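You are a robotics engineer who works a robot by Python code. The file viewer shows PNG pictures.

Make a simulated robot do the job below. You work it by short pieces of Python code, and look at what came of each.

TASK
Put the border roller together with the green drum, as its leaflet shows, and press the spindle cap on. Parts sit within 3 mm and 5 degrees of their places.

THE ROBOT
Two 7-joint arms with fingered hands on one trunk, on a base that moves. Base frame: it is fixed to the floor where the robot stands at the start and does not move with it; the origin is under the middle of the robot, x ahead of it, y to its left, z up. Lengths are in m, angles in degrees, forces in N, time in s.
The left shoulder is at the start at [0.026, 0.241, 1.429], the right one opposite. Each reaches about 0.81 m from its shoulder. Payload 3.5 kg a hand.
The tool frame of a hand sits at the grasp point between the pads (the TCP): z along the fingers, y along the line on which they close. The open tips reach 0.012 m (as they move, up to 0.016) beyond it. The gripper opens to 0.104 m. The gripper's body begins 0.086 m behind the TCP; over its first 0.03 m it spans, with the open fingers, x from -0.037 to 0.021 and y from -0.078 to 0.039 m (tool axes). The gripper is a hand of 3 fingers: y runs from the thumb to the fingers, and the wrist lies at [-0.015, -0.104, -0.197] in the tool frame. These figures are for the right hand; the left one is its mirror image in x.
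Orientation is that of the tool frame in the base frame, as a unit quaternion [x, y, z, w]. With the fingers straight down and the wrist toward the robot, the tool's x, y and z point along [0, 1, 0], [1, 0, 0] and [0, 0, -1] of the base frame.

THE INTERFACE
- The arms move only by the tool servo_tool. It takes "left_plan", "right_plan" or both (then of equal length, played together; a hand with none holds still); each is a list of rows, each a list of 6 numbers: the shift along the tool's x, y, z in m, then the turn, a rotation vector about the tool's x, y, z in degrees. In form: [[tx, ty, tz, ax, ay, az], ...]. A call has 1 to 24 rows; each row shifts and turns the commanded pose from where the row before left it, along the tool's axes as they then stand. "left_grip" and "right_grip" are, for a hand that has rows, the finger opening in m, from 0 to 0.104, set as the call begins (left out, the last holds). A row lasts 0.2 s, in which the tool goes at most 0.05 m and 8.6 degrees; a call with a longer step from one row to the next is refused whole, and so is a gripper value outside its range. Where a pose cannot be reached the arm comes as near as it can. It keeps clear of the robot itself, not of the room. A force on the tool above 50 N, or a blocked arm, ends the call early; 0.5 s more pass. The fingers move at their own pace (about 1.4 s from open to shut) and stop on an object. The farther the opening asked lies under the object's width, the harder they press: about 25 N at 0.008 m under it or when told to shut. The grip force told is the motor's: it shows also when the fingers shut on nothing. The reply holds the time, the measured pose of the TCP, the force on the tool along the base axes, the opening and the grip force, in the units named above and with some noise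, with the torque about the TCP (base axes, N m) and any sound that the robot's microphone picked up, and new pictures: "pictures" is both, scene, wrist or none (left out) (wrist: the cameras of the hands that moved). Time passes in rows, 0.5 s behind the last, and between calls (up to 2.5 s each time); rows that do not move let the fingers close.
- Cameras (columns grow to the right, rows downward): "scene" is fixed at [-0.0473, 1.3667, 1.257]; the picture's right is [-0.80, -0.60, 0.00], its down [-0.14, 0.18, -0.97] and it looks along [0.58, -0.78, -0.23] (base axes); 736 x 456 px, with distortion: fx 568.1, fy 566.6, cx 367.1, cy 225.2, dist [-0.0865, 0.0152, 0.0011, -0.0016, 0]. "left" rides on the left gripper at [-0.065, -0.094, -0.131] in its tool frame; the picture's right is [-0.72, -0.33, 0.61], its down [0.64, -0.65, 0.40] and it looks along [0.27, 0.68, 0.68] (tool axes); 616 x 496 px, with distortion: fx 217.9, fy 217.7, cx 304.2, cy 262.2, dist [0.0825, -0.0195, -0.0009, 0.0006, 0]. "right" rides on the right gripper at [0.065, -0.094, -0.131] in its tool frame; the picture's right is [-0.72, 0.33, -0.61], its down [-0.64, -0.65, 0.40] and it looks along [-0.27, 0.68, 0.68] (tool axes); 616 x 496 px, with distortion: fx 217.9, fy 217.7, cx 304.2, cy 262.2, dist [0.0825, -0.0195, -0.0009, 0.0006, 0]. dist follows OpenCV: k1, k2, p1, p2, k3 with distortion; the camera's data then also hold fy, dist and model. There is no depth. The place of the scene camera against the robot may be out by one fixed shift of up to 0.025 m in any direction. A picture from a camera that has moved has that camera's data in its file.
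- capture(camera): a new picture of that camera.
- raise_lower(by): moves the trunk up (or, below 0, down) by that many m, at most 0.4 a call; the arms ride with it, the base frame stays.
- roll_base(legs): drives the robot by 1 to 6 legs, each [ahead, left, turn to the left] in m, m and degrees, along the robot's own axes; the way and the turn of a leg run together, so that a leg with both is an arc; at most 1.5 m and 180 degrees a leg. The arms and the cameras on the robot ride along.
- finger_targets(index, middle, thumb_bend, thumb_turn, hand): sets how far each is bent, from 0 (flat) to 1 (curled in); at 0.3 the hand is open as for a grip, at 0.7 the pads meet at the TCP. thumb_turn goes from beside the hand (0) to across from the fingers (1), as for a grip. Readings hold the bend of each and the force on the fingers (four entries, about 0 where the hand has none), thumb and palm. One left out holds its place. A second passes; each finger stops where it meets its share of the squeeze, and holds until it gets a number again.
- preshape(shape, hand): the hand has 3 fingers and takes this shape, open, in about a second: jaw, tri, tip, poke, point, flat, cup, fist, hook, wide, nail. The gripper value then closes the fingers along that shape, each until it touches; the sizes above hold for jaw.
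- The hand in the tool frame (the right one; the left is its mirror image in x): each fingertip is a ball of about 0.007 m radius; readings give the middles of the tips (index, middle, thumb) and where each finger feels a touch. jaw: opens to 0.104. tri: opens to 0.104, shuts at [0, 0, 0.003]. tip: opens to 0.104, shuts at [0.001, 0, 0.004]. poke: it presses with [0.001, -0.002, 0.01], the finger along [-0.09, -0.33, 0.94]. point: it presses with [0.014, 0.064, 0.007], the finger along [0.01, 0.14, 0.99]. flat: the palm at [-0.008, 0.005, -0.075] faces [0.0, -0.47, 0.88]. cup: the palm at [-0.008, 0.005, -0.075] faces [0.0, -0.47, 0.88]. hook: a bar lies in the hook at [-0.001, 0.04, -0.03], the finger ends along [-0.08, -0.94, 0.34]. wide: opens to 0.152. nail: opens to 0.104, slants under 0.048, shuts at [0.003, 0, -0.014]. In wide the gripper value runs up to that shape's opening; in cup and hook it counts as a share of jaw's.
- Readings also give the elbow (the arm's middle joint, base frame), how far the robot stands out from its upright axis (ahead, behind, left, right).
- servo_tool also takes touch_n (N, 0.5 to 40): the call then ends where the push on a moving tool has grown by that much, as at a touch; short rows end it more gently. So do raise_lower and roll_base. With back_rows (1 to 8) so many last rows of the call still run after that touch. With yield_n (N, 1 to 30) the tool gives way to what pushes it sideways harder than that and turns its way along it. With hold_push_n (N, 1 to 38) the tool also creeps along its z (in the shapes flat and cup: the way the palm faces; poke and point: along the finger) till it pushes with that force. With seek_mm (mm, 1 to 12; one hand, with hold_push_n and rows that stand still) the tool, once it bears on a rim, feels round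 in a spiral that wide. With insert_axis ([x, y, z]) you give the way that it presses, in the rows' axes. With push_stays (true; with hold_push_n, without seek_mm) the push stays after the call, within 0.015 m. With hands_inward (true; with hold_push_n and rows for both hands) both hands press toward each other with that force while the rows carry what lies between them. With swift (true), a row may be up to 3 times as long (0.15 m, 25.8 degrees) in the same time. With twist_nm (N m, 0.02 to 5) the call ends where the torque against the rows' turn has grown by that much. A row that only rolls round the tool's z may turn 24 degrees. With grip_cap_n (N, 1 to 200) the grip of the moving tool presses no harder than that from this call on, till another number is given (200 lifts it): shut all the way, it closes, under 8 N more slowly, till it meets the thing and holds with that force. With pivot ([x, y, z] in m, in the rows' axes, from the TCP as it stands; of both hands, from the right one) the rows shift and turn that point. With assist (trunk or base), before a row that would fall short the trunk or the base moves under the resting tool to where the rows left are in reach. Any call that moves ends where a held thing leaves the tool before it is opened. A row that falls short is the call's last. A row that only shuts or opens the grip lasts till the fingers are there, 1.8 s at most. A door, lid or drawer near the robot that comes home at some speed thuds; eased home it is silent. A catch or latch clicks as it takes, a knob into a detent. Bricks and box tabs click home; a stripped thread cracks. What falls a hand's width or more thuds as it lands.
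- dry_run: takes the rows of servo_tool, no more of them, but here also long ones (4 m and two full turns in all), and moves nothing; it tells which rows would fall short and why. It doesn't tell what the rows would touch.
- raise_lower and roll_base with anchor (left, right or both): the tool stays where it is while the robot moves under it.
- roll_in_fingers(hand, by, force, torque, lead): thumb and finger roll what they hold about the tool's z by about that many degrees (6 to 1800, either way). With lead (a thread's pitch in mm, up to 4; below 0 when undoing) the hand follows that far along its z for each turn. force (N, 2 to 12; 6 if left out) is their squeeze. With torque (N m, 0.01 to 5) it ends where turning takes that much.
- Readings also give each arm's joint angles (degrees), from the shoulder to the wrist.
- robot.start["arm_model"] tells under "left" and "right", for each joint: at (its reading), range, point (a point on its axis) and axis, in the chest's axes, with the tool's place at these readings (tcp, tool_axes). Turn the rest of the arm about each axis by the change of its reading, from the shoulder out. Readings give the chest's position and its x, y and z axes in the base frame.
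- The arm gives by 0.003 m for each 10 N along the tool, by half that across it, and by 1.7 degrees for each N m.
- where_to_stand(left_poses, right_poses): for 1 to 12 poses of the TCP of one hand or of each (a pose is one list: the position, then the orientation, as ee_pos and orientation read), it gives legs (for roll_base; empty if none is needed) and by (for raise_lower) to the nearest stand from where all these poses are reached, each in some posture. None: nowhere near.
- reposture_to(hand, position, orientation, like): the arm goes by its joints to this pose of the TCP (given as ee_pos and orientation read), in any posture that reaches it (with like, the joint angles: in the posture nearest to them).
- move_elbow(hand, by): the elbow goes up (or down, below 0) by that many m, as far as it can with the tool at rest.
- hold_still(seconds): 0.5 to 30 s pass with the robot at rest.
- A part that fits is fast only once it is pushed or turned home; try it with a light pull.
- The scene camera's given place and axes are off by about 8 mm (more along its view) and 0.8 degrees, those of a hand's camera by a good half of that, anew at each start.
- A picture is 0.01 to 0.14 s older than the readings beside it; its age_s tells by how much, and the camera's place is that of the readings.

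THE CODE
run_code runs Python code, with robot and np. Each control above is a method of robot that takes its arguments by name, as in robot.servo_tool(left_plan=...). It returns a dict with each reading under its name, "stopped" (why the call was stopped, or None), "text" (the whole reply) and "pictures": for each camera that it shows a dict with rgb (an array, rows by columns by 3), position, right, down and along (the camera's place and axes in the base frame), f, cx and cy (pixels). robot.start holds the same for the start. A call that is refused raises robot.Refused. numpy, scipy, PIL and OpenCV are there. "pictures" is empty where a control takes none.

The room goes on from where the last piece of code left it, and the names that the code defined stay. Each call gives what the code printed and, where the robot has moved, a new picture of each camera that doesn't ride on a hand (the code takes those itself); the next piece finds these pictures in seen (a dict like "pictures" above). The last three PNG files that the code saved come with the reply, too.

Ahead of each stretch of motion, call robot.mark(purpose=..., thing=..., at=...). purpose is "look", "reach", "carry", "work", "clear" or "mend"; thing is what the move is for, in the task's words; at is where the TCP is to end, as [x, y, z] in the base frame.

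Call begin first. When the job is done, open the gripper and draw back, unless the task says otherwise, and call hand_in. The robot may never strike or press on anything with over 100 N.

Request:
begin()

```text
The code runs in /workdir/runs/start0.
t: 0.0
left_ee_pos: [0.3107, 0.3508, 1.1477]
left_orientation: [0.707, 0.707, -0.001, 0.0]
left_ft_force: [-0.3, 0.3, -0.1]
left_torque: [-0.05, -0.02, -0.02]
left_width: 0.1037
left_gripper_force: 0.1
left_shape: jaw
left_bend: [0.3, 0.3, 0.3, 0.97]
left_finger forces: [0.1, 0.0, 0.1, 0.0, 0.1, 0.0]
left_fingertips: [[-0.0062, 0.0576, 0.0024], [0.0112, 0.0581, 0.004], [-0.0001, -0.0586, 0.0019]]
left_joint angles: [-24.2, 48.0, 23.0, 143.8, 42.3, -81.5, 26.8]
left_elbow: [-0.032, 0.4699, 1.2437]
right_ee_pos: [0.4771, 0.0722, 1.2429]
right_orientation: [0.707, 0.707, 0.0, 0.0]
right_ft_force: [0.3, 0.6, -0.2]
right_torque: [-0.01, -0.01, -0.01]
right_width: 0.1038
right_gripper_force: 0.0
right_shape: jaw
right_bend: [0.3, 0.3, 0.3, 0.97]
right_finger forces: [0.0, 0.0, 0.0, 0.0, 0.0, 0.0]
right_fingertips: [[0.0066, 0.058, 0.0031], [-0.0111, 0.0589, 0.0041], [-0.0004, -0.0593, 0.0026]]
right_joint angles: [73.0, -2.5, -67.5, 88.3, 32.0, -103.2, 71.6]
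right_elbow: [0.3155, -0.1989, 1.3467]
trunk travel left (down, up): [-0.524, 0.23]
robot x, y, heading: [-0.0031, 0.0017, -0.0]
stands out: [0.553, 0.24, 0.549, 0.299]
chest position: [0.0065, -0.0006, 1.4299]
chest axes: [[0.9999, 0.0, -0.017], [0.0, 1.0, 0.0], [0.017, 0.0, 0.9999]]
at 0 s; pictures: scene
```

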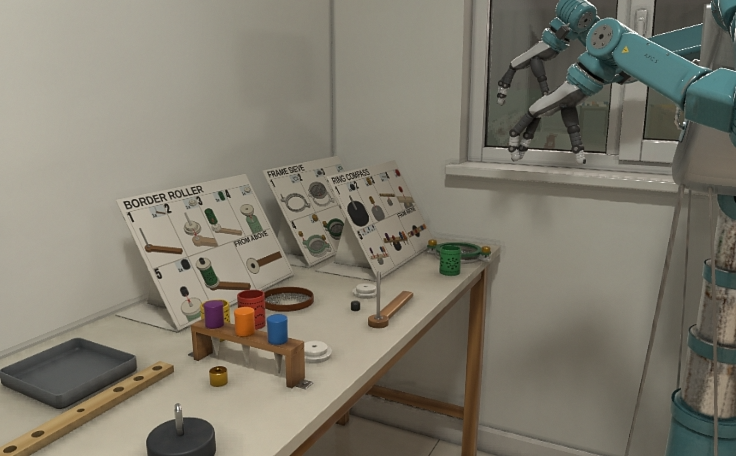

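```python
import numpy as np, cv2, json
from PIL import Image
print(robot.start.keys())
for k,v in robot.start.items():
    if k not in('pictures','text'): print(k, v)
P={}
for c in ['scene','left','right']:
    r=robot.capture(camera=c)
    p=r['pictures'][c]; P[c]=p
    print(c,{k:v for k,v in p.items() if k!='rgb'})
    Image.fromarray(p['rgb']).save(f'{c}0.png')
s=P['scene']['rgb']
Image.fromarray(s[160:345,105:310]).resize((205*6,185*6),Image.LANCZOS).save('leaf.png')
```

```text
dict_keys(['stopped', 'text', 't', 'left_ee_pos', 'left_orientation', 'left_ft_force', 'left_torque', 'left_width', 'left_gripper_force', 'left_shape', 'left_bend', 'left_finger forces', 'left_fingertips', 'left_joint angles', 'left_elbow', 'right_ee_pos', 'right_orientation', 'right_ft_force', 'right_torque', 'right_width', 'right_gripper_force', 'right_shape', 'right_bend', 'right_finger forces', 'right_fingertips', 'right_joint angles', 'right_elbow', 'trunk travel left (down, up)', 'robot x, y, heading', 'stands out', 'chest position', 'chest axes', 'pictures', 'arm_model'])
stopped None
t 0.0
left_ee_pos [0.3107, 0.3508, 1.1477]
left_orientation [0.707, 0.707, -0.001, 0.0]
left_ft_force [-0.3, 0.3, -0.1]
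left_torque [-0.05, -0.02, -0.02]
left_width 0.1037
left_gripper_force 0.1
left_shape jaw
left_bend [0.3, 0.3, 0.3, 0.97]
left_finger forces [0.1, 0.0, 0.1, 0.0, 0.1, 0.0]
left_fingertips [[-0.0062, 0.0576, 0.0024], [0.0112, 0.0581, 0.004], [-0.0001, -0.0586, 0.0019]]
left_joint angles [-24.2, 48.0, 23.0, 143.8, 42.3, -81.5, 26.8]
left_elbow [-0.032, 0.4699, 1.2437]
right_ee_pos [0.4771, 0.0722, 1.2429]
right_orientation [0.707, 0.707, 0.0, 0.0]
right_ft_force [0.3, 0.6, -0.2]
right_torque [-0.01, -0.01, -0.01]
right_width 0.1038
right_gripper_force 0.0
right_shape jaw
right_bend [0.3, 0.3, 0.3, 0.97]
right_finger forces [0.0, 0.0, 0.0, 0.0, 0.0, 0.0]
right_fingertips [[0.0066, 0.058, 0.0031], [-0.0111, 0.0589, 0.0041], [-0.0004, -0.0593, 0.0026]]
right_joint angles [73.0, -2.5, -67.5, 88.3, 32.0, -103.2, 71.6]
right_elbow [0.3155, -0.1989, 1.3467]
trunk travel left (down, up) [-0.524, 0.23]
robot x, y, heading [-0.0031, 0.0017, -0.0]
stands out [0.553, 0.24, 0.549, 0.299]
chest position [0.0065, -0.0006, 1.4299]
chest axes [[0.9999, 0.0, -0.017], [0.0, 1.0, 0.0], [0.017, 0.0, 0.9999]]
arm_model {'left': {'at': [-24.16, 47.98, 22.95, 143.81, 42.31, -81.5, 26.76], 'range': [[-66.0, 170.0], [-23.0, 147.0], [-147.0, 147.0], [2.0, 144.0], [-164.0, 164.0], [-115.0, 115.0], [-172.0, 172.0]], 'point': [[0.02, 0.1735, 0.0], [0.02, 0.2405, 0.0], [-0.0048, 0.3077, -0.0553], [-0.0351, 0.4721, -0.1875], [0.0526, 0.451, -0.1624], [0.2016, 0.3667, -0.0817], [0.2354, 0.3666, -0.1251]], 'axis': [[0.0, -1.0, 0.0], [0.9124, 0.0, -0.4093], [0.274, -0.7429, 0.6108], [0.0758, -0.6164, -0.7837], [-0.7872, 0.4454, -0.4265], [-0.3559, -0.8929, -0.2757], [-0.6145, 0.0013, 0.7889]], 'slides': [False, False, False, False, False, False, False], 'tcp': [0.3092, 0.3513, -0.2772], 'tool_axes': [[0.0008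, 1.0, -0.001], [0.9999, -0.0007, 0.016], [0.016, -0.001, -0.9999]]}, 'right': {'at': [72.99, -2.53, -67.5, 88.29, 32.02, -103.22, 71.6], 'range': [[-66.0, 170.0], [-23.0, 147.0], [-147.0, 147.0], [2.0, 144.0], [-164.0, 164.0], [-115.0, 115.0], [-172.0, 172.0]], 'point': [[0.02, -0.1735, 0.0], [0.02, -0.2405, 0.0], [0.1064, -0.2365, -0.0264], [0.3102, -0.2007, -0.0773], [0.3466, -0.1179, -0.0531], [0.3658, 0.057, 0.0167], [0.3996, 0.057, -0.0266]], 'axis': [[0.0, -1.0, 0.0], [-0.2926, 0.0, -0.9562], [0.9553, 0.0442, -0.2923], [0.2864, -0.3823, 0.8785], [0.1013, 0.9239, 0.369], [0.748, -0.3153, 0.584], [0.6153, -0.0001, -0.7883]], 'slides': [False, False, False, False, False, False, False], 'tcp': [0.4736, 0.0721, -0.1787], 'tool_axes': [[-0.0002, 1.0, -0.0003], [0.9999, 0.0002, 0.017], [0.017, -0.0003, -0.9999]]}}
scene {'position': array([-0.0473,  1.3667,  1.257 ]), 'right': array([-0.8006, -0.5991,  0.    ]), 'down': array([-0.1358,  0.1814, -0.974 ]), 'along': array([ 0.5836, -0.7798, -0.2266]), 'f': 568.1, 'cx': 367.1, 'cy': 225.2, 'fy': 566.6, 'dist': array([-0.0865,  0.0152,  0.0011, -0.0016,  0.    ]), 'model': 'radial', 'age_s': 0.027}
left {'position': array([0.2169, 0.2873, 1.2781]), 'right': array([-0.3268, -0.72  , -0.6122]), 'down': array([-0.6529,  0.6403, -0.4046]), 'along': array([ 0.6833,  0.2675, -0.6794]), 'f': 217.9, 'cx': 304.2, 'cy': 262.2, 'fy': 217.7, 'dist': array([ 0.0825, -0.0195, -0.0009,  0.0006,  0.    ]), 'model': 'radial', 'age_s': 0.025}
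right {'position': array([0.384 , 0.1371, 1.3735]), 'right': array([ 0.3267, -0.7197,  0.6127]), 'down': array([-0.6523, -0.6407, -0.4049]), 'along': array([ 0.684 , -0.2674, -0.6787]), 'f': 217.9, 'cx': 304.2, 'cy': 262.2, 'fy': 217.7, 'dist': array([ 0.0825, -0.0195, -0.0009,  0.0006,  0.    ]), 'model': 'radial', 'age_s': 0.035}
at 0 s; pictures: left0.png, right0.png, leaf.png
```

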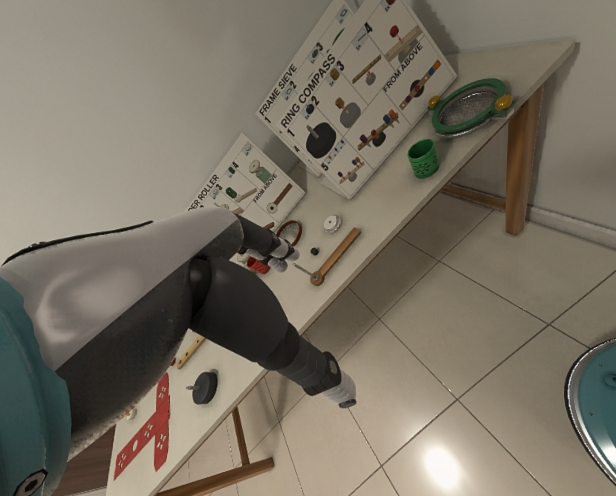

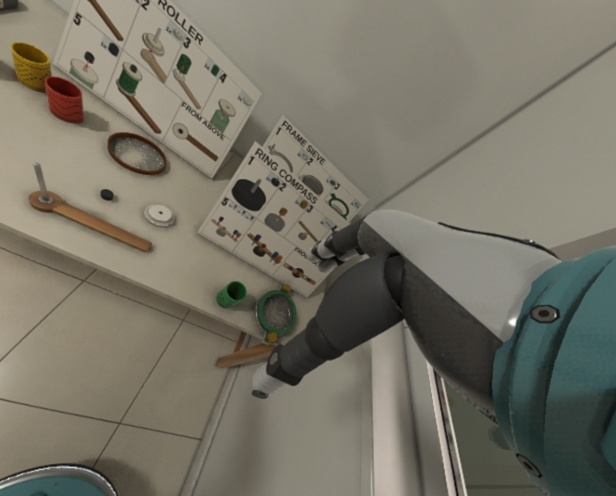

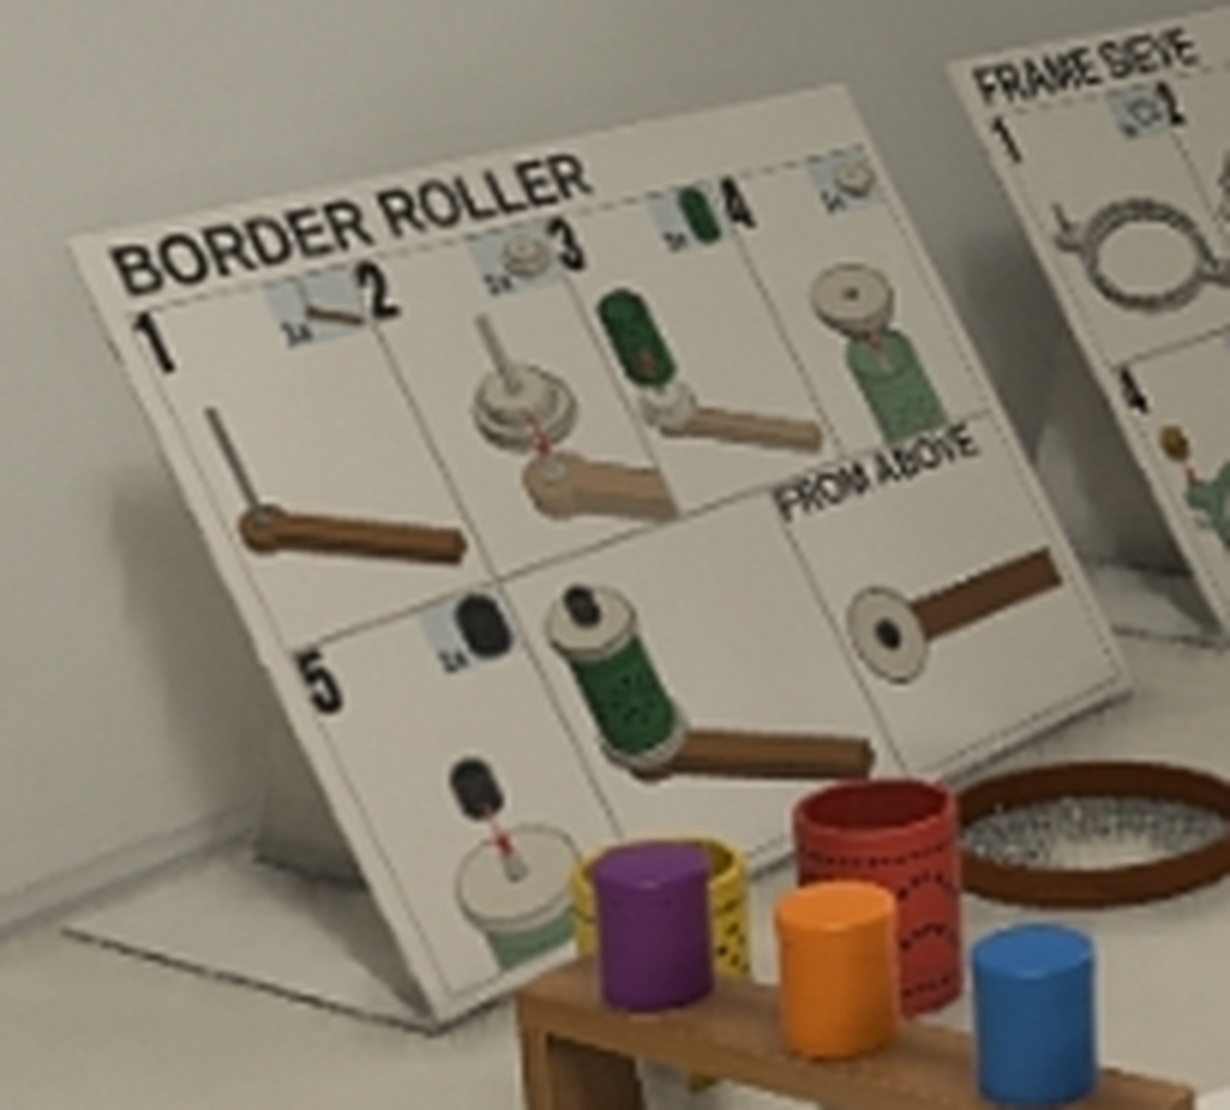

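```python
def avg(c,n=8):
    ims=[];
    for i in range(n):
        p=robot.capture(camera=c)['pictures'][c]; ims.append(p['rgb'].astype(float))
    p=dict(p); p['rgb']=np.clip(np.mean(ims,0),0,255).astype(np.uint8); return p
def crop(p,x0,y0,x1,y1,s,name,gam=1.0,grid=False):
    a=p['rgb'][y0:y1,x0:x1]
    a=(255*(a/255.)**gam).astype(np.uint8)
    im=np.array(Image.fromarray(a).resize(((x1-x0)*s,(y1-y0)*s),Image.BICUBIC))
    if grid:
        for x in range((x0+9)//10*10,x1,10):
            X=int((x-x0+.5)*s); cv2.line(im,(X,0),(X,8),(255,0,0),1); cv2.putText(im,str(x),(X-12,20),0,0.4,(255,0,0),1)
        for y in range((y0+9)//10*10,y1,10):
            Y=int((y-y0+.5)*s); cv2.line(im,(0,Y),(8,Y),(255,0,0),1); cv2.putText(im,str(y),(10,Y+4),0,0.4,(255,0,0),1)
    Image.fromarray(im).save(name)
S0=avg('scene');L0=avg('left');R0=avg('right')
crop(S0,280,230,500,380,6,'a.png',grid=True)
crop(R0,0,0,280,270,5,'b.png',grid=True)
crop(S0,165,180,275,270,12,'c.png')
```

```text
at 0 s; pictures: a.png, b.png, c.png
```

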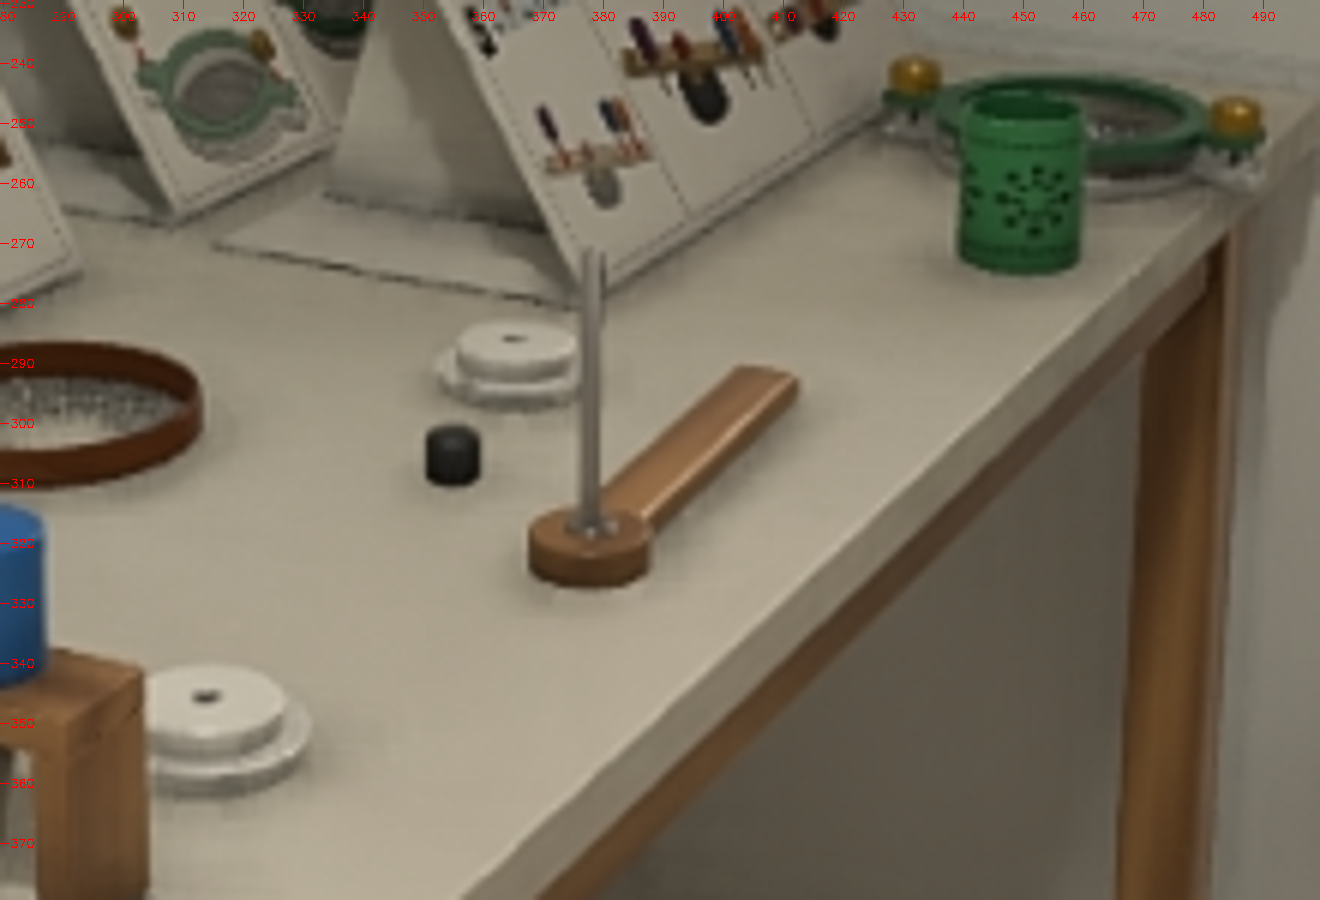

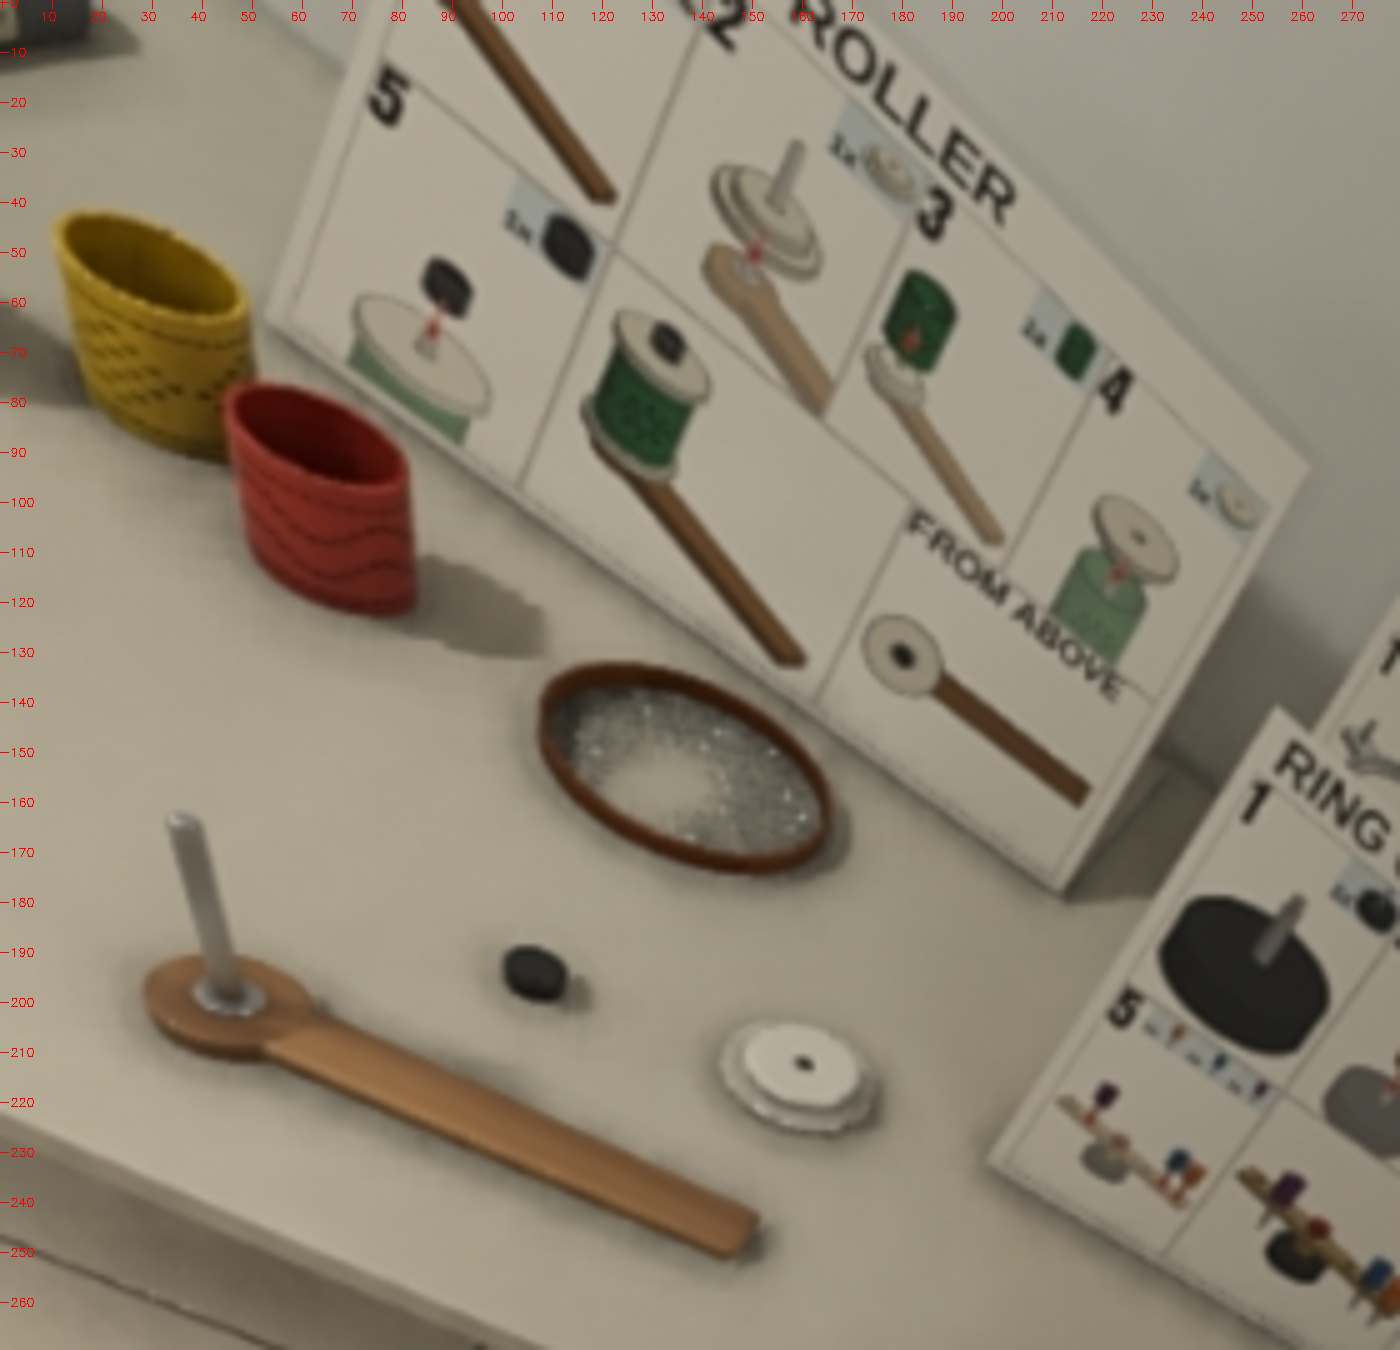

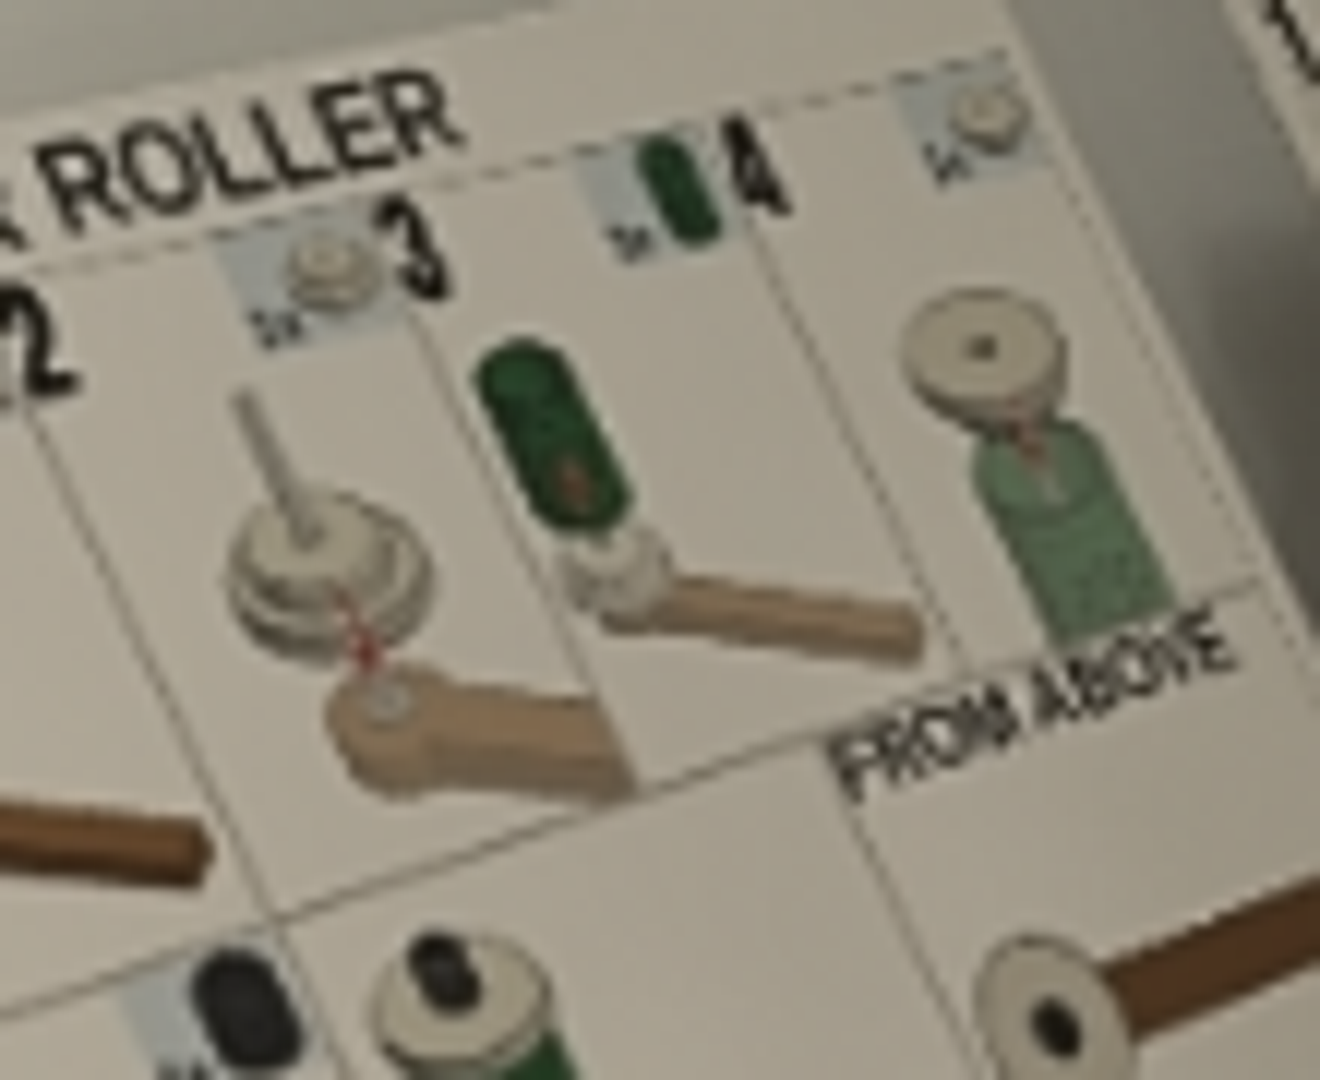

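```python
from scipy.spatial.transform import Rotation as Rot, Slerp
from scipy.optimize import least_squares
def Kof(p): return np.array([[p['f'],0,p['cx']],[0,p['fy'],p['cy']],[0,0,1.]])
def Rc(p):
    M=np.array([p['right'],p['down'],p['along']]).T
    u,s,vt=np.linalg.svd(M); return u@vt
def ray(p,u,v):
    x=cv2.undistortPointsIter(np.array([[[u,v]]],float),Kof(p),np.array(p['dist'],float),None,None,(3,100,1e-9))[0,0]
    d=Rc(p)@np.array([x[0],x[1],1]); return np.array(p['position'],float),d/np.linalg.norm(d)
def proj(p,X):
    X=np.atleast_2d(np.array(X,float)); Y=(X-p['position'])@Rc(p)
    return cv2.projectPoints(Y,np.zeros(3),np.zeros(3),Kof(p),np.array(p['dist'],float))[0][:,0]
def onz(p,u,v,z):
    o,d=ray(p,u,v); return o+d*(z-o[2])/d[2]
def tri(obs):
    A=np.zeros((3,3));b=np.zeros(3)
    for p,u,v in obs:
        o,d=ray(p,u,v);M=np.eye(3)-np.outer(d,d);A+=M;b+=M@o
    X=np.linalg.solve(A,b)
    return X.round(4),[ (proj(p,X)[0]-[u,v]).round(1) for p,u,v in obs]
crop(L0,270,120,460,300,7,'a.png',grid=True)
crop(R0,190,250,320,380,8,'b.png',grid=True)
crop(S0,0,270,340,456,4,'c.png',grid=True)
```

```text
at 0 s; pictures: a.png, b.png, c.png
```

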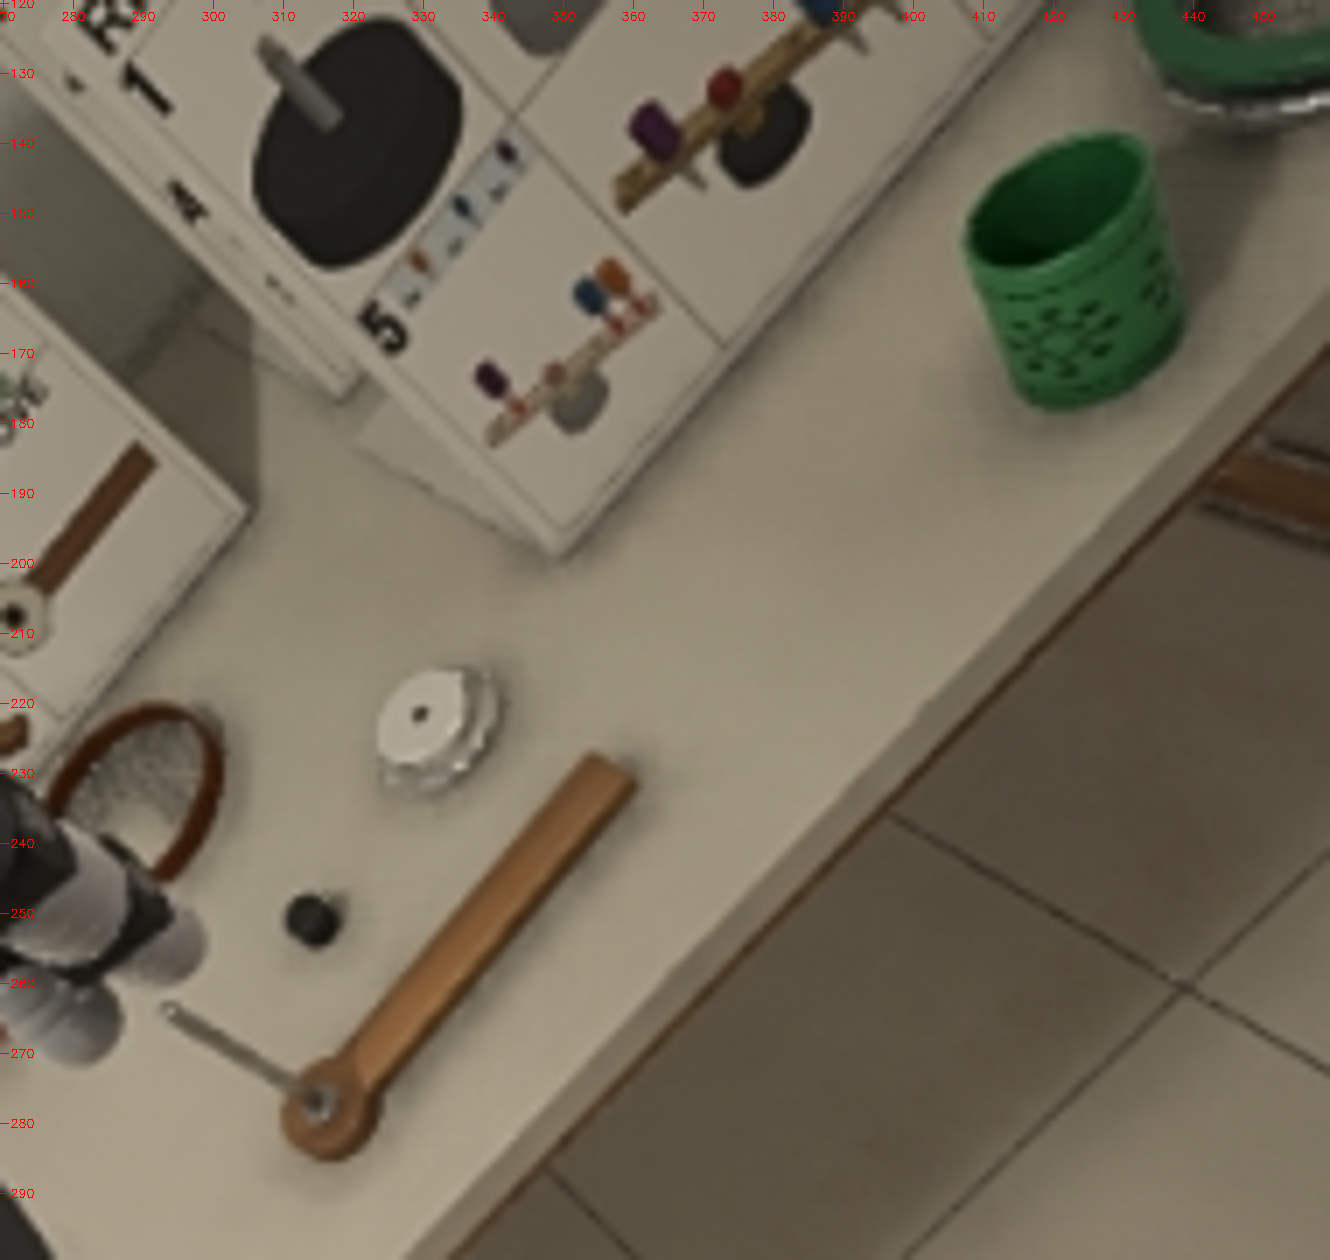

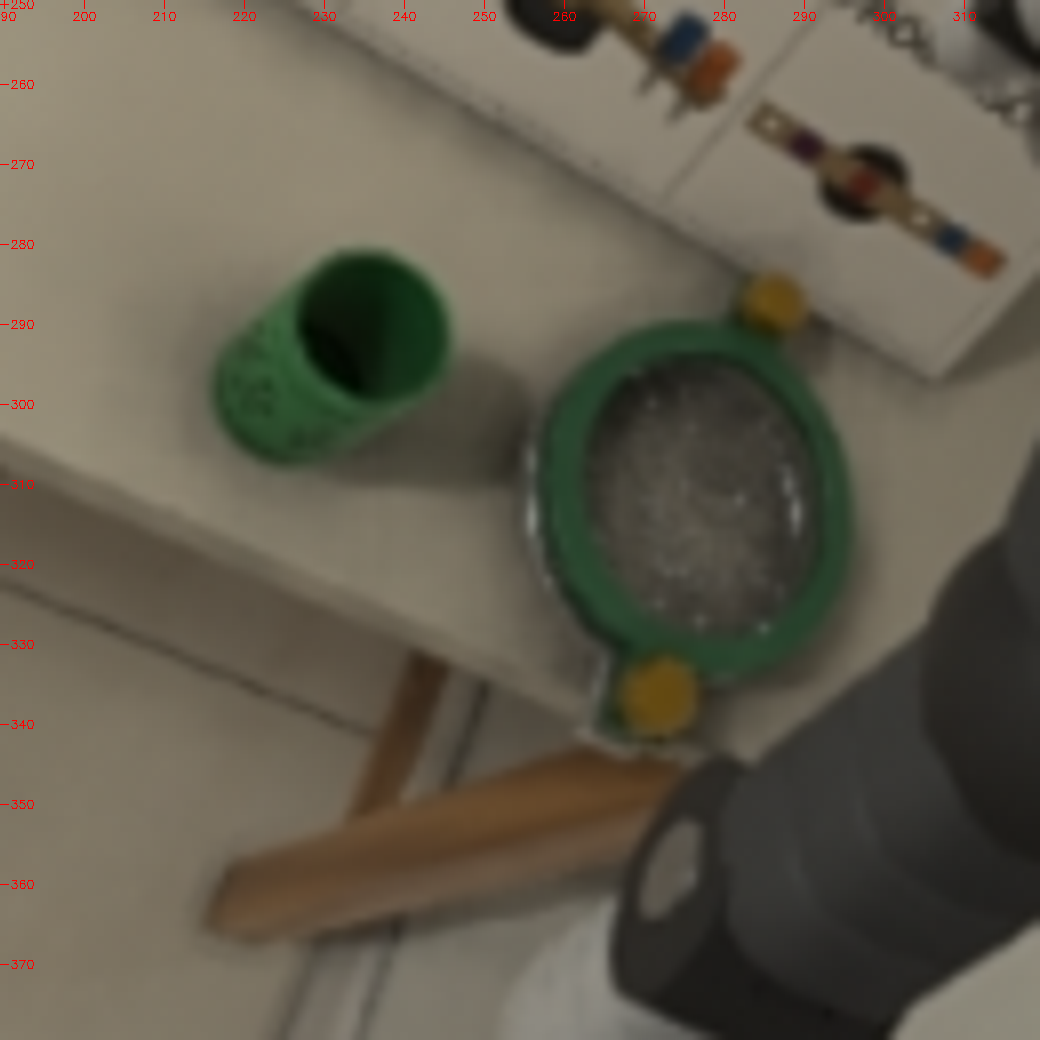

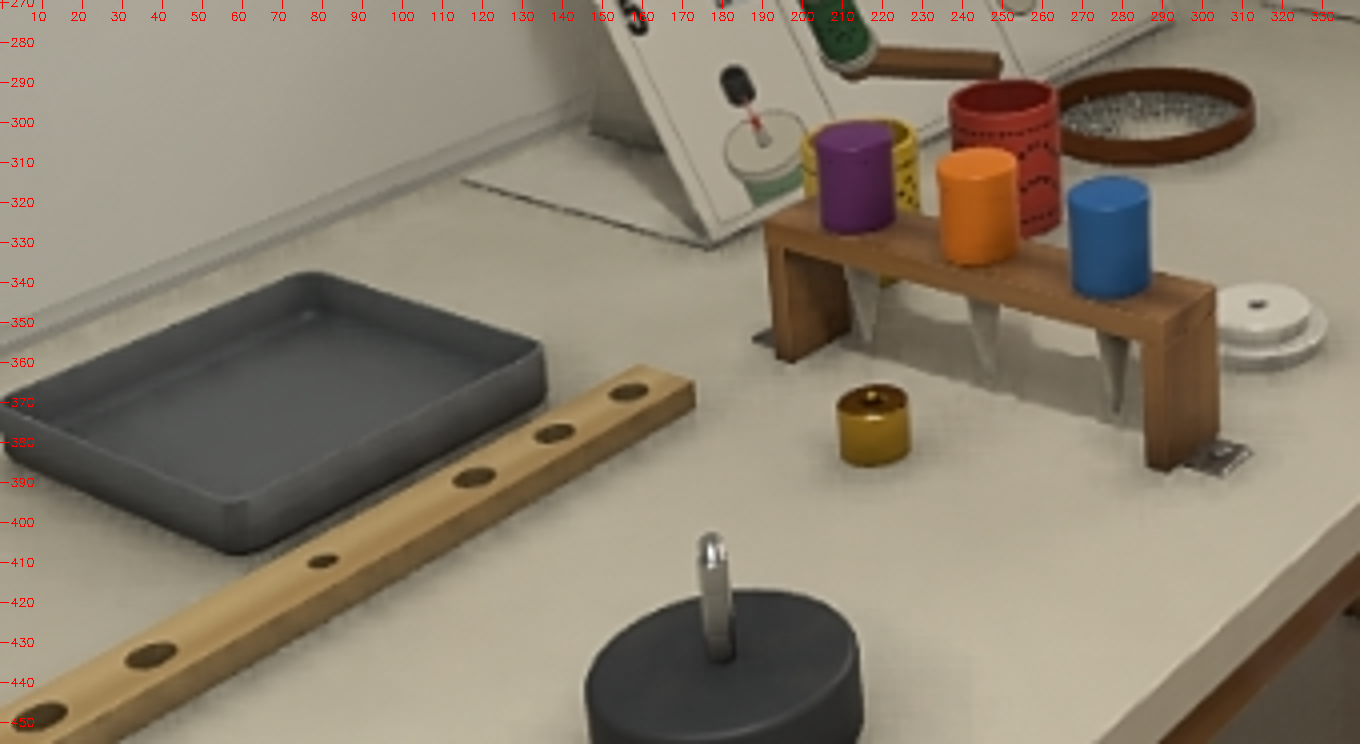

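```python
def px(x0,y0,s,X,Y): return (x0+X/s-.5,y0+Y/s-.5)
s_=lambda X,Y:(S0,)+px(280,230,6,X,Y)
r_=lambda X,Y:(R0,)+px(0,0,5,X,Y)
r2=lambda X,Y:(R0,)+px(190,250,8,X,Y)
l_=lambda X,Y:(L0,)+px(270,120,7,X,Y)
F={'tip':[s_(594,250),r_(182,822),l_(168,1009)],
'sbase':[s_(590,526),r_(229,996),l_(318,1101)],
'discA':[s_(514,339),r_(804,1063),l_(420,714)],
'cap':[s_(453,455),r_(535,973),l_(312,921)],
'drumtop':[s_(1023,107),r2(373,326),l_(1056,201)],
'hend':[s_(768,372),r_(745,1230),l_(612,765)],
'knobL':[s_(915,74),r2(775,302)],
}
for k,o in F.items():
    print(k,tri(o), 'LR',tri(o[1:]) if len(o)>2 else '')
for z in (0.84,0.85,0.86,0.87,0.88): print(z,onz(*s_(206,697),z))
```

```text
tip (array([0.6089, 0.4584, 0.9034]), [array([-2.3, -2.2]), array([-2.5, -0.5]), array([2.3, 0.6])]) LR (array([0.612 , 0.4598, 0.9045]), [array([-1.3, -2.3]), array([ 1.3, -0.1])])
sbase (array([0.6106, 0.4599, 0.8027]), [array([-2.9, -2.6]), array([-1.6, -0.1]), array([2.3, 1.1])]) LR (array([0.6118, 0.4593, 0.8083]), [array([-1. , -1.8]), array([ 1.2, -0.1])])
discA (array([0.7401, 0.3303, 0.8091]), [array([-2. , -2.3]), array([-0.4,  0.1]), array([1.8, 1.2])]) LR (array([0.7371, 0.3295, 0.8182]), [array([-0.4, -1.1]), array([ 0.9, -0.1])])
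cap (array([0.6982, 0.4247, 0.7983]), [array([-2.4, -2.5]), array([-0.9,  0. ]), array([2., 1.])]) LR (array([0.6976, 0.4237, 0.8052]), [array([-0.6, -1.4]), array([ 1., -0.])])
drumtop (array([0.6578, 0.0647, 0.8605]), [array([-2.4, -1.9]), array([-0.4,  1.8]), array([1. , 1.4])]) LR (array([0.6586, 0.0666, 0.8659]), [array([0.1, 0.4]), array([-0.6,  0.1])])
hend (array([0.6506, 0.284 , 0.8005]), [array([-2.8, -2.2]), array([-1. ,  1.4]), array([1.5, 0.8])]) LR (array([0.6537, 0.285 , 0.8032]), [array([-0.1, -0.2]), array([ 0.2, -0. ])])
knobL (array([ 0.7867, -0.0628,  0.8269]), [array([-1.9, -1.2]), array([-0.7,  2. ])]) LR 
0.84 [0.55731683 0.70942551 0.84      ]
0.85 [0.54281762 0.72518749 0.85      ]
0.86 [0.52831842 0.74094947 0.86      ]
0.87 [0.51381921 0.75671145 0.87      ]
0.88 [0.49932001 0.77247343 0.88      ]
at 0 s; pictures: none, as the robot has not moved
```

```python
# quick joint fit of camera offsets
def adj(p,d):
    q=dict(p); R=Rot.from_rotvec(d[3:6]).as_matrix()@Rc(p)
    q['position']=np.array(p['position'])+d[:3]; q['right'],q['down'],q['along']=R.T; return q
F['lc1']=[s_(175,225)]; del F['lc1']
F['rc_corner']=[s_(590,300),r_(990,1160),l_(560,556)]
F['br_corner']=[s_(82,268),r_(1066,900),l_(250,513)]
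keys=list(F)
def res(x):
    cams={id(S0):adj(S0,x[:6]),id(R0):adj(R0,x[6:12]),id(L0):adj(L0,x[12:18])}
    r=[x[:3]/0.015,x[3:6]/0.01,x[6:9]/0.003,x[9:12]/0.006,x[12:15]/0.003,x[15:18]/0.006]
    for i,k in enumerate(keys):
        X=x[18+3*i:21+3*i]
        for p,u,v in F[k]: r.append((proj(cams[id(p)],X)[0]-[u,v])/0.4)
    r.append((x[18:20]-x[21:23])/0.0005)
    return np.concatenate(r)
x0=np.concatenate([np.zeros(18)]+[tri(F[k])[0] for k in keys])
sol=least_squares(res,x0,loss='soft_l1');x=sol.x
print(sol.cost,x[:18].round(4).reshape(3,6))
for i,k in enumerate(keys): print(k,x[18+3*i:21+3*i].round(4))
Sa,Ra,La=adj(S0,x[:6]),adj(R0,x[6:12]),adj(L0,x[12:18])
zt=0.787
for n,uv in dict(e1=px(280,230,6,460,895),e2=px(280,230,6,1000,385),e3=px(280,230,6,1310,92),e4=px(0,270,4,1095,742),rackFL=px(0,270,4,1165,470),rackBL=px(0,270,4,790,362),brL=px(0,270,4,712,245),rcR=px(280,230,6,900,115)).items(): print(n,onz(Sa,*uv,zt).round(3))
print('discB',onz(Sa,*px(280,230,6,206,697),zt+0.02))
for n,uv in dict(red=(330,580),yel=(170,420),sieve=(690,780)).items(): print(n,onz(Ra,*px(0,0,5,*uv),zt).round(3))
crop(L0,90,320,260,496,7,'a.png',grid=True)
```

```text
11.133820674954942 [[ 0.0078 -0.0014 -0.0044 -0.001  -0.0019  0.0044]
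 [-0.003  -0.0015  0.0047  0.0023  0.0004 -0.0008]
 [ 0.0023  0.0015 -0.0038 -0.0043  0.0074  0.003 ]]
tip [0.6131 0.4635 0.8984]
sbase [0.6132 0.4638 0.7985]
discA [0.7456 0.3336 0.8032]
cap [0.7023 0.4288 0.7932]
drumtop [0.665  0.0641 0.8538]
hend [0.6553 0.2867 0.7951]
knobL [ 0.7981 -0.0659  0.8214]
rc_corner [0.7752 0.2433 0.7904]
br_corner [0.9814 0.339  0.7884]
e1 [0.498 0.684 0.787]
e2 [0.585 0.225 0.787]
e3 [ 0.677 -0.273  0.787]
e4 [0.456 0.917 0.787]
rackFL [0.566 0.771 0.787]
rackBL [0.769 0.805 0.787]
brL [0.909 0.748 0.787]
rcR [ 0.828 -0.103  0.787]
discB [0.61334656 0.66235275 0.807     ]
red [0.809 0.625 0.787]
yel [0.823 0.71  0.787]
sieve [0.855 0.488 0.787]
at 0 s; pictures: a.png
```

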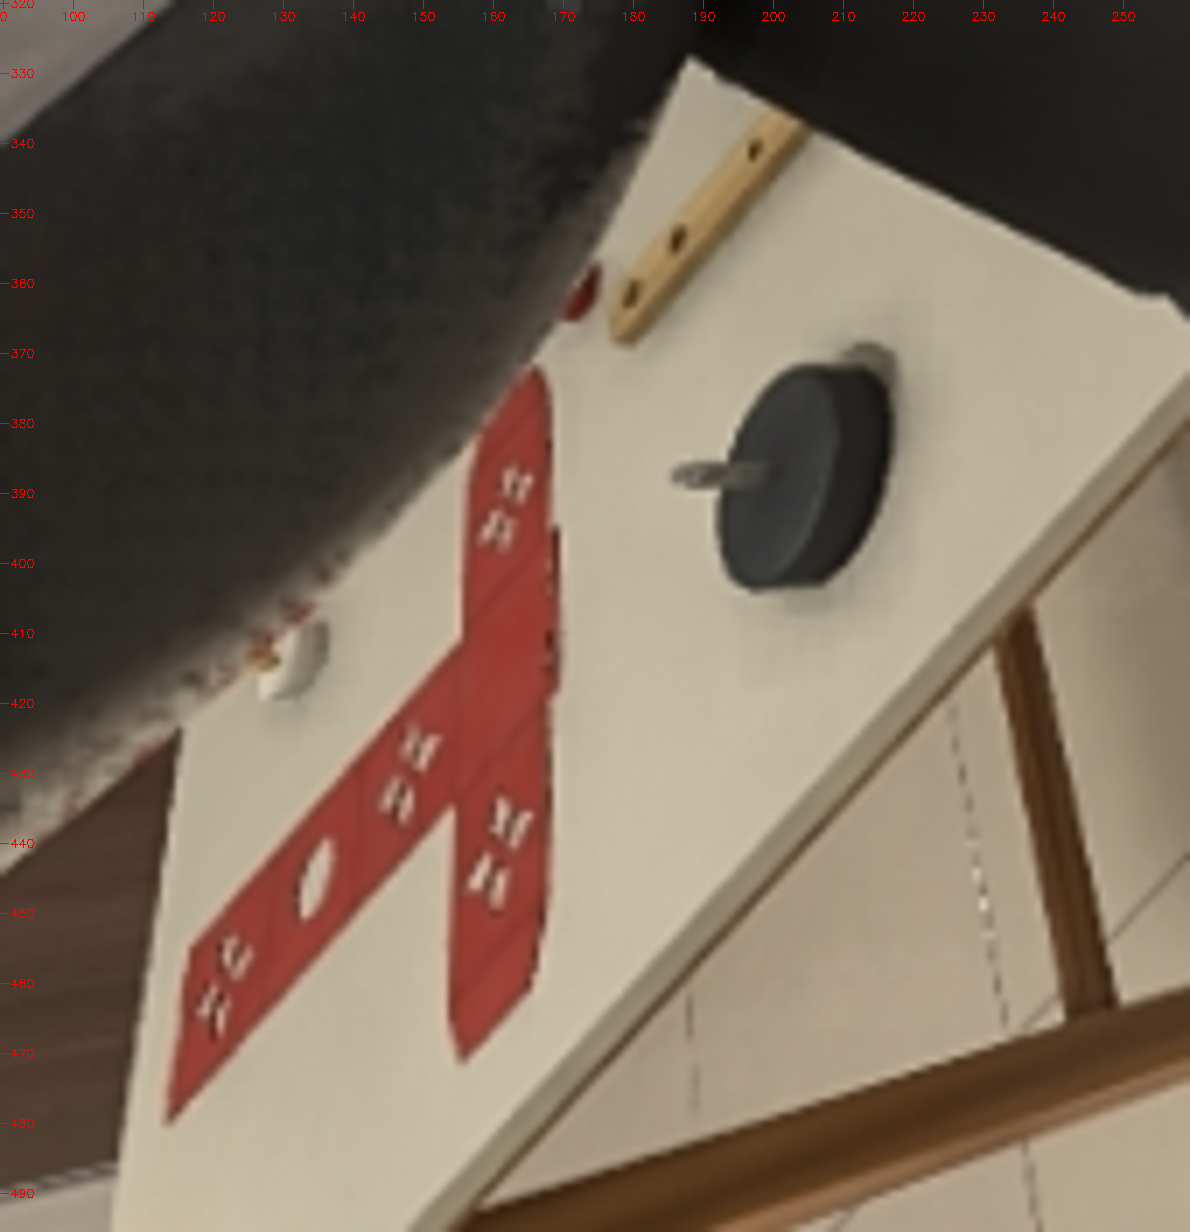

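```python
AM=robot.start['arm_model']
def fk(side,q,allpts=False):
    m=AM[side];R=np.eye(3);t=np.zeros(3);pts=[]
    for i in range(7):
        a=np.array(m['axis'][i]);a=a/np.linalg.norm(a);p=np.array(m['point'][i])
        pts.append(R@p+t)
        Ri=Rot.from_rotvec(a*np.radians(q[i]-m['at'][i])).as_matrix()
        t=R@(p-Ri@p)+t;R=R@Ri
    P=R@np.array(m['tcp'])+t;O=R@np.array(m['tool_axes']).T
    return (P,O,pts) if allpts else (P,O)
def ik(side,P,O,q0,w=0.002):
    rg=np.array(AM[side]['range']);q0=np.clip(q0,rg[:,0]+1,rg[:,1]-1)
    def f(q):
        p,o=fk(side,q);return np.concatenate([(p-P)*100,Rot.from_matrix(o@O.T).as_rotvec()*20,w*(q-q0)])
    s=least_squares(f,q0,bounds=(rg[:,0],rg[:,1]));return s.x,np.linalg.norm(s.fun[:6])
def Rz(a): return Rot.from_euler('z',a,degrees=True).as_matrix()
def Rx(a): return Rot.from_euler('x',a,degrees=True).as_matrix()
def Ry(a): return Rot.from_euler('y',a,degrees=True).as_matrix()
DOWN=np.array([[0,1,0],[1,0,0],[0,0,-1.]]).T
def down(yaw): return Rz(yaw)@DOWN
def best(side,P,O,n=10):
    rg=np.array(AM[side]['range']);out=[]
    rng=np.random.default_rng(0)
    for i in range(n):
        q0=np.array([20,30,0,90,0,-30,0])+rng.normal(0,35,7)
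        q,e=ik(side,P,O,q0,0.0005)
        if e<0.1: out.append((np.min(np.minimum(q-rg[:,0],rg[:,1]-q)),q))
    if not out: return None
    m,q=max(out,key=lambda a:a[0]);return round(m),q.round(0),fk(side,q,True)[2][3].round(2)
zc=1.25
for side,n,P in [('left','discB',(.48,.26,.80)),('left','spin',(.44,.07,.92)),('right','spin',(.44,.07,.92)),('right','drum',(.42,-.33,.84)),('right','discA',(.54,-.08,.80))]:
    for yaw in (0,30,60):
        y=yaw if side=='right' else -yaw
        print(side,n,y,best(side,np.array(P)-[0,0,zc],down(y),5))
```

```text
left discB 0 (50, array([ 15.,  29., -25.,  94.,  16., -62.,  27.]), array([ 0.11,  0.37, -0.26]))
left discB -30 (57, array([ 23.,  40., -36.,  87.,  50., -49.,  -7.]), array([ 0.14,  0.42, -0.21]))
left discB -60 (50, array([ 28.,  32., -26.,  71.,  69., -65., -57.]), array([ 0.16,  0.39, -0.22]))
left spin 0 (20, array([ 18.,  -2., -29., 111., -11., -95.,  26.]), array([ 0.13,  0.21, -0.28]))
left spin -30 (32, array([ 29.,  19., -39., 111.,  24., -83.,  18.]), array([ 0.18,  0.32, -0.24]))
left spin -60 (42, array([ 38.,  26., -45., 102.,  53., -73., -11.]), array([ 0.21,  0.36, -0.21]))
right spin 0 (9, array([ 29., -14., -46.,  90., -16., -94.,  44.]), array([ 0.18, -0.15, -0.24]))
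right spin 30 (15, array([ 29.,  -8., -42.,  94.,   5., -85.,  16.]), array([ 0.18, -0.18, -0.25]))
right spin 60 (26, array([ 41.,   3., -48.,  88.,  37., -76.,  -6.]), array([ 0.23, -0.23, -0.22]))
right drum 0 (34, array([  4.,  48., -20., 110.,  27., -61.,  33.]), array([ 0.06, -0.46, -0.21]))
right drum 30 (43, array([ 13.,  60., -32., 101.,  61., -44.,  -6.]), array([ 0.08, -0.49, -0.15]))
right drum 60 (48, array([ 16.,  48., -19.,  87.,  79., -67., -56.]), array([ 0.1 , -0.46, -0.19]))
right discA 0 (23, array([ 29.,  -0., -31.,  70.,  -5., -63.,  32.]), array([ 0.19, -0.22, -0.25]))
right discA 30 (33, array([ 35.,  10., -38.,  68.,  27., -54.,   0.]), array([ 0.21, -0.27, -0.23]))
right discA 60 (30, array([ 41.,   7., -32.,  52.,  52., -60., -48.]), array([ 0.24, -0.26, -0.21]))
at 0 s; pictures: none, as the robot has not moved
```

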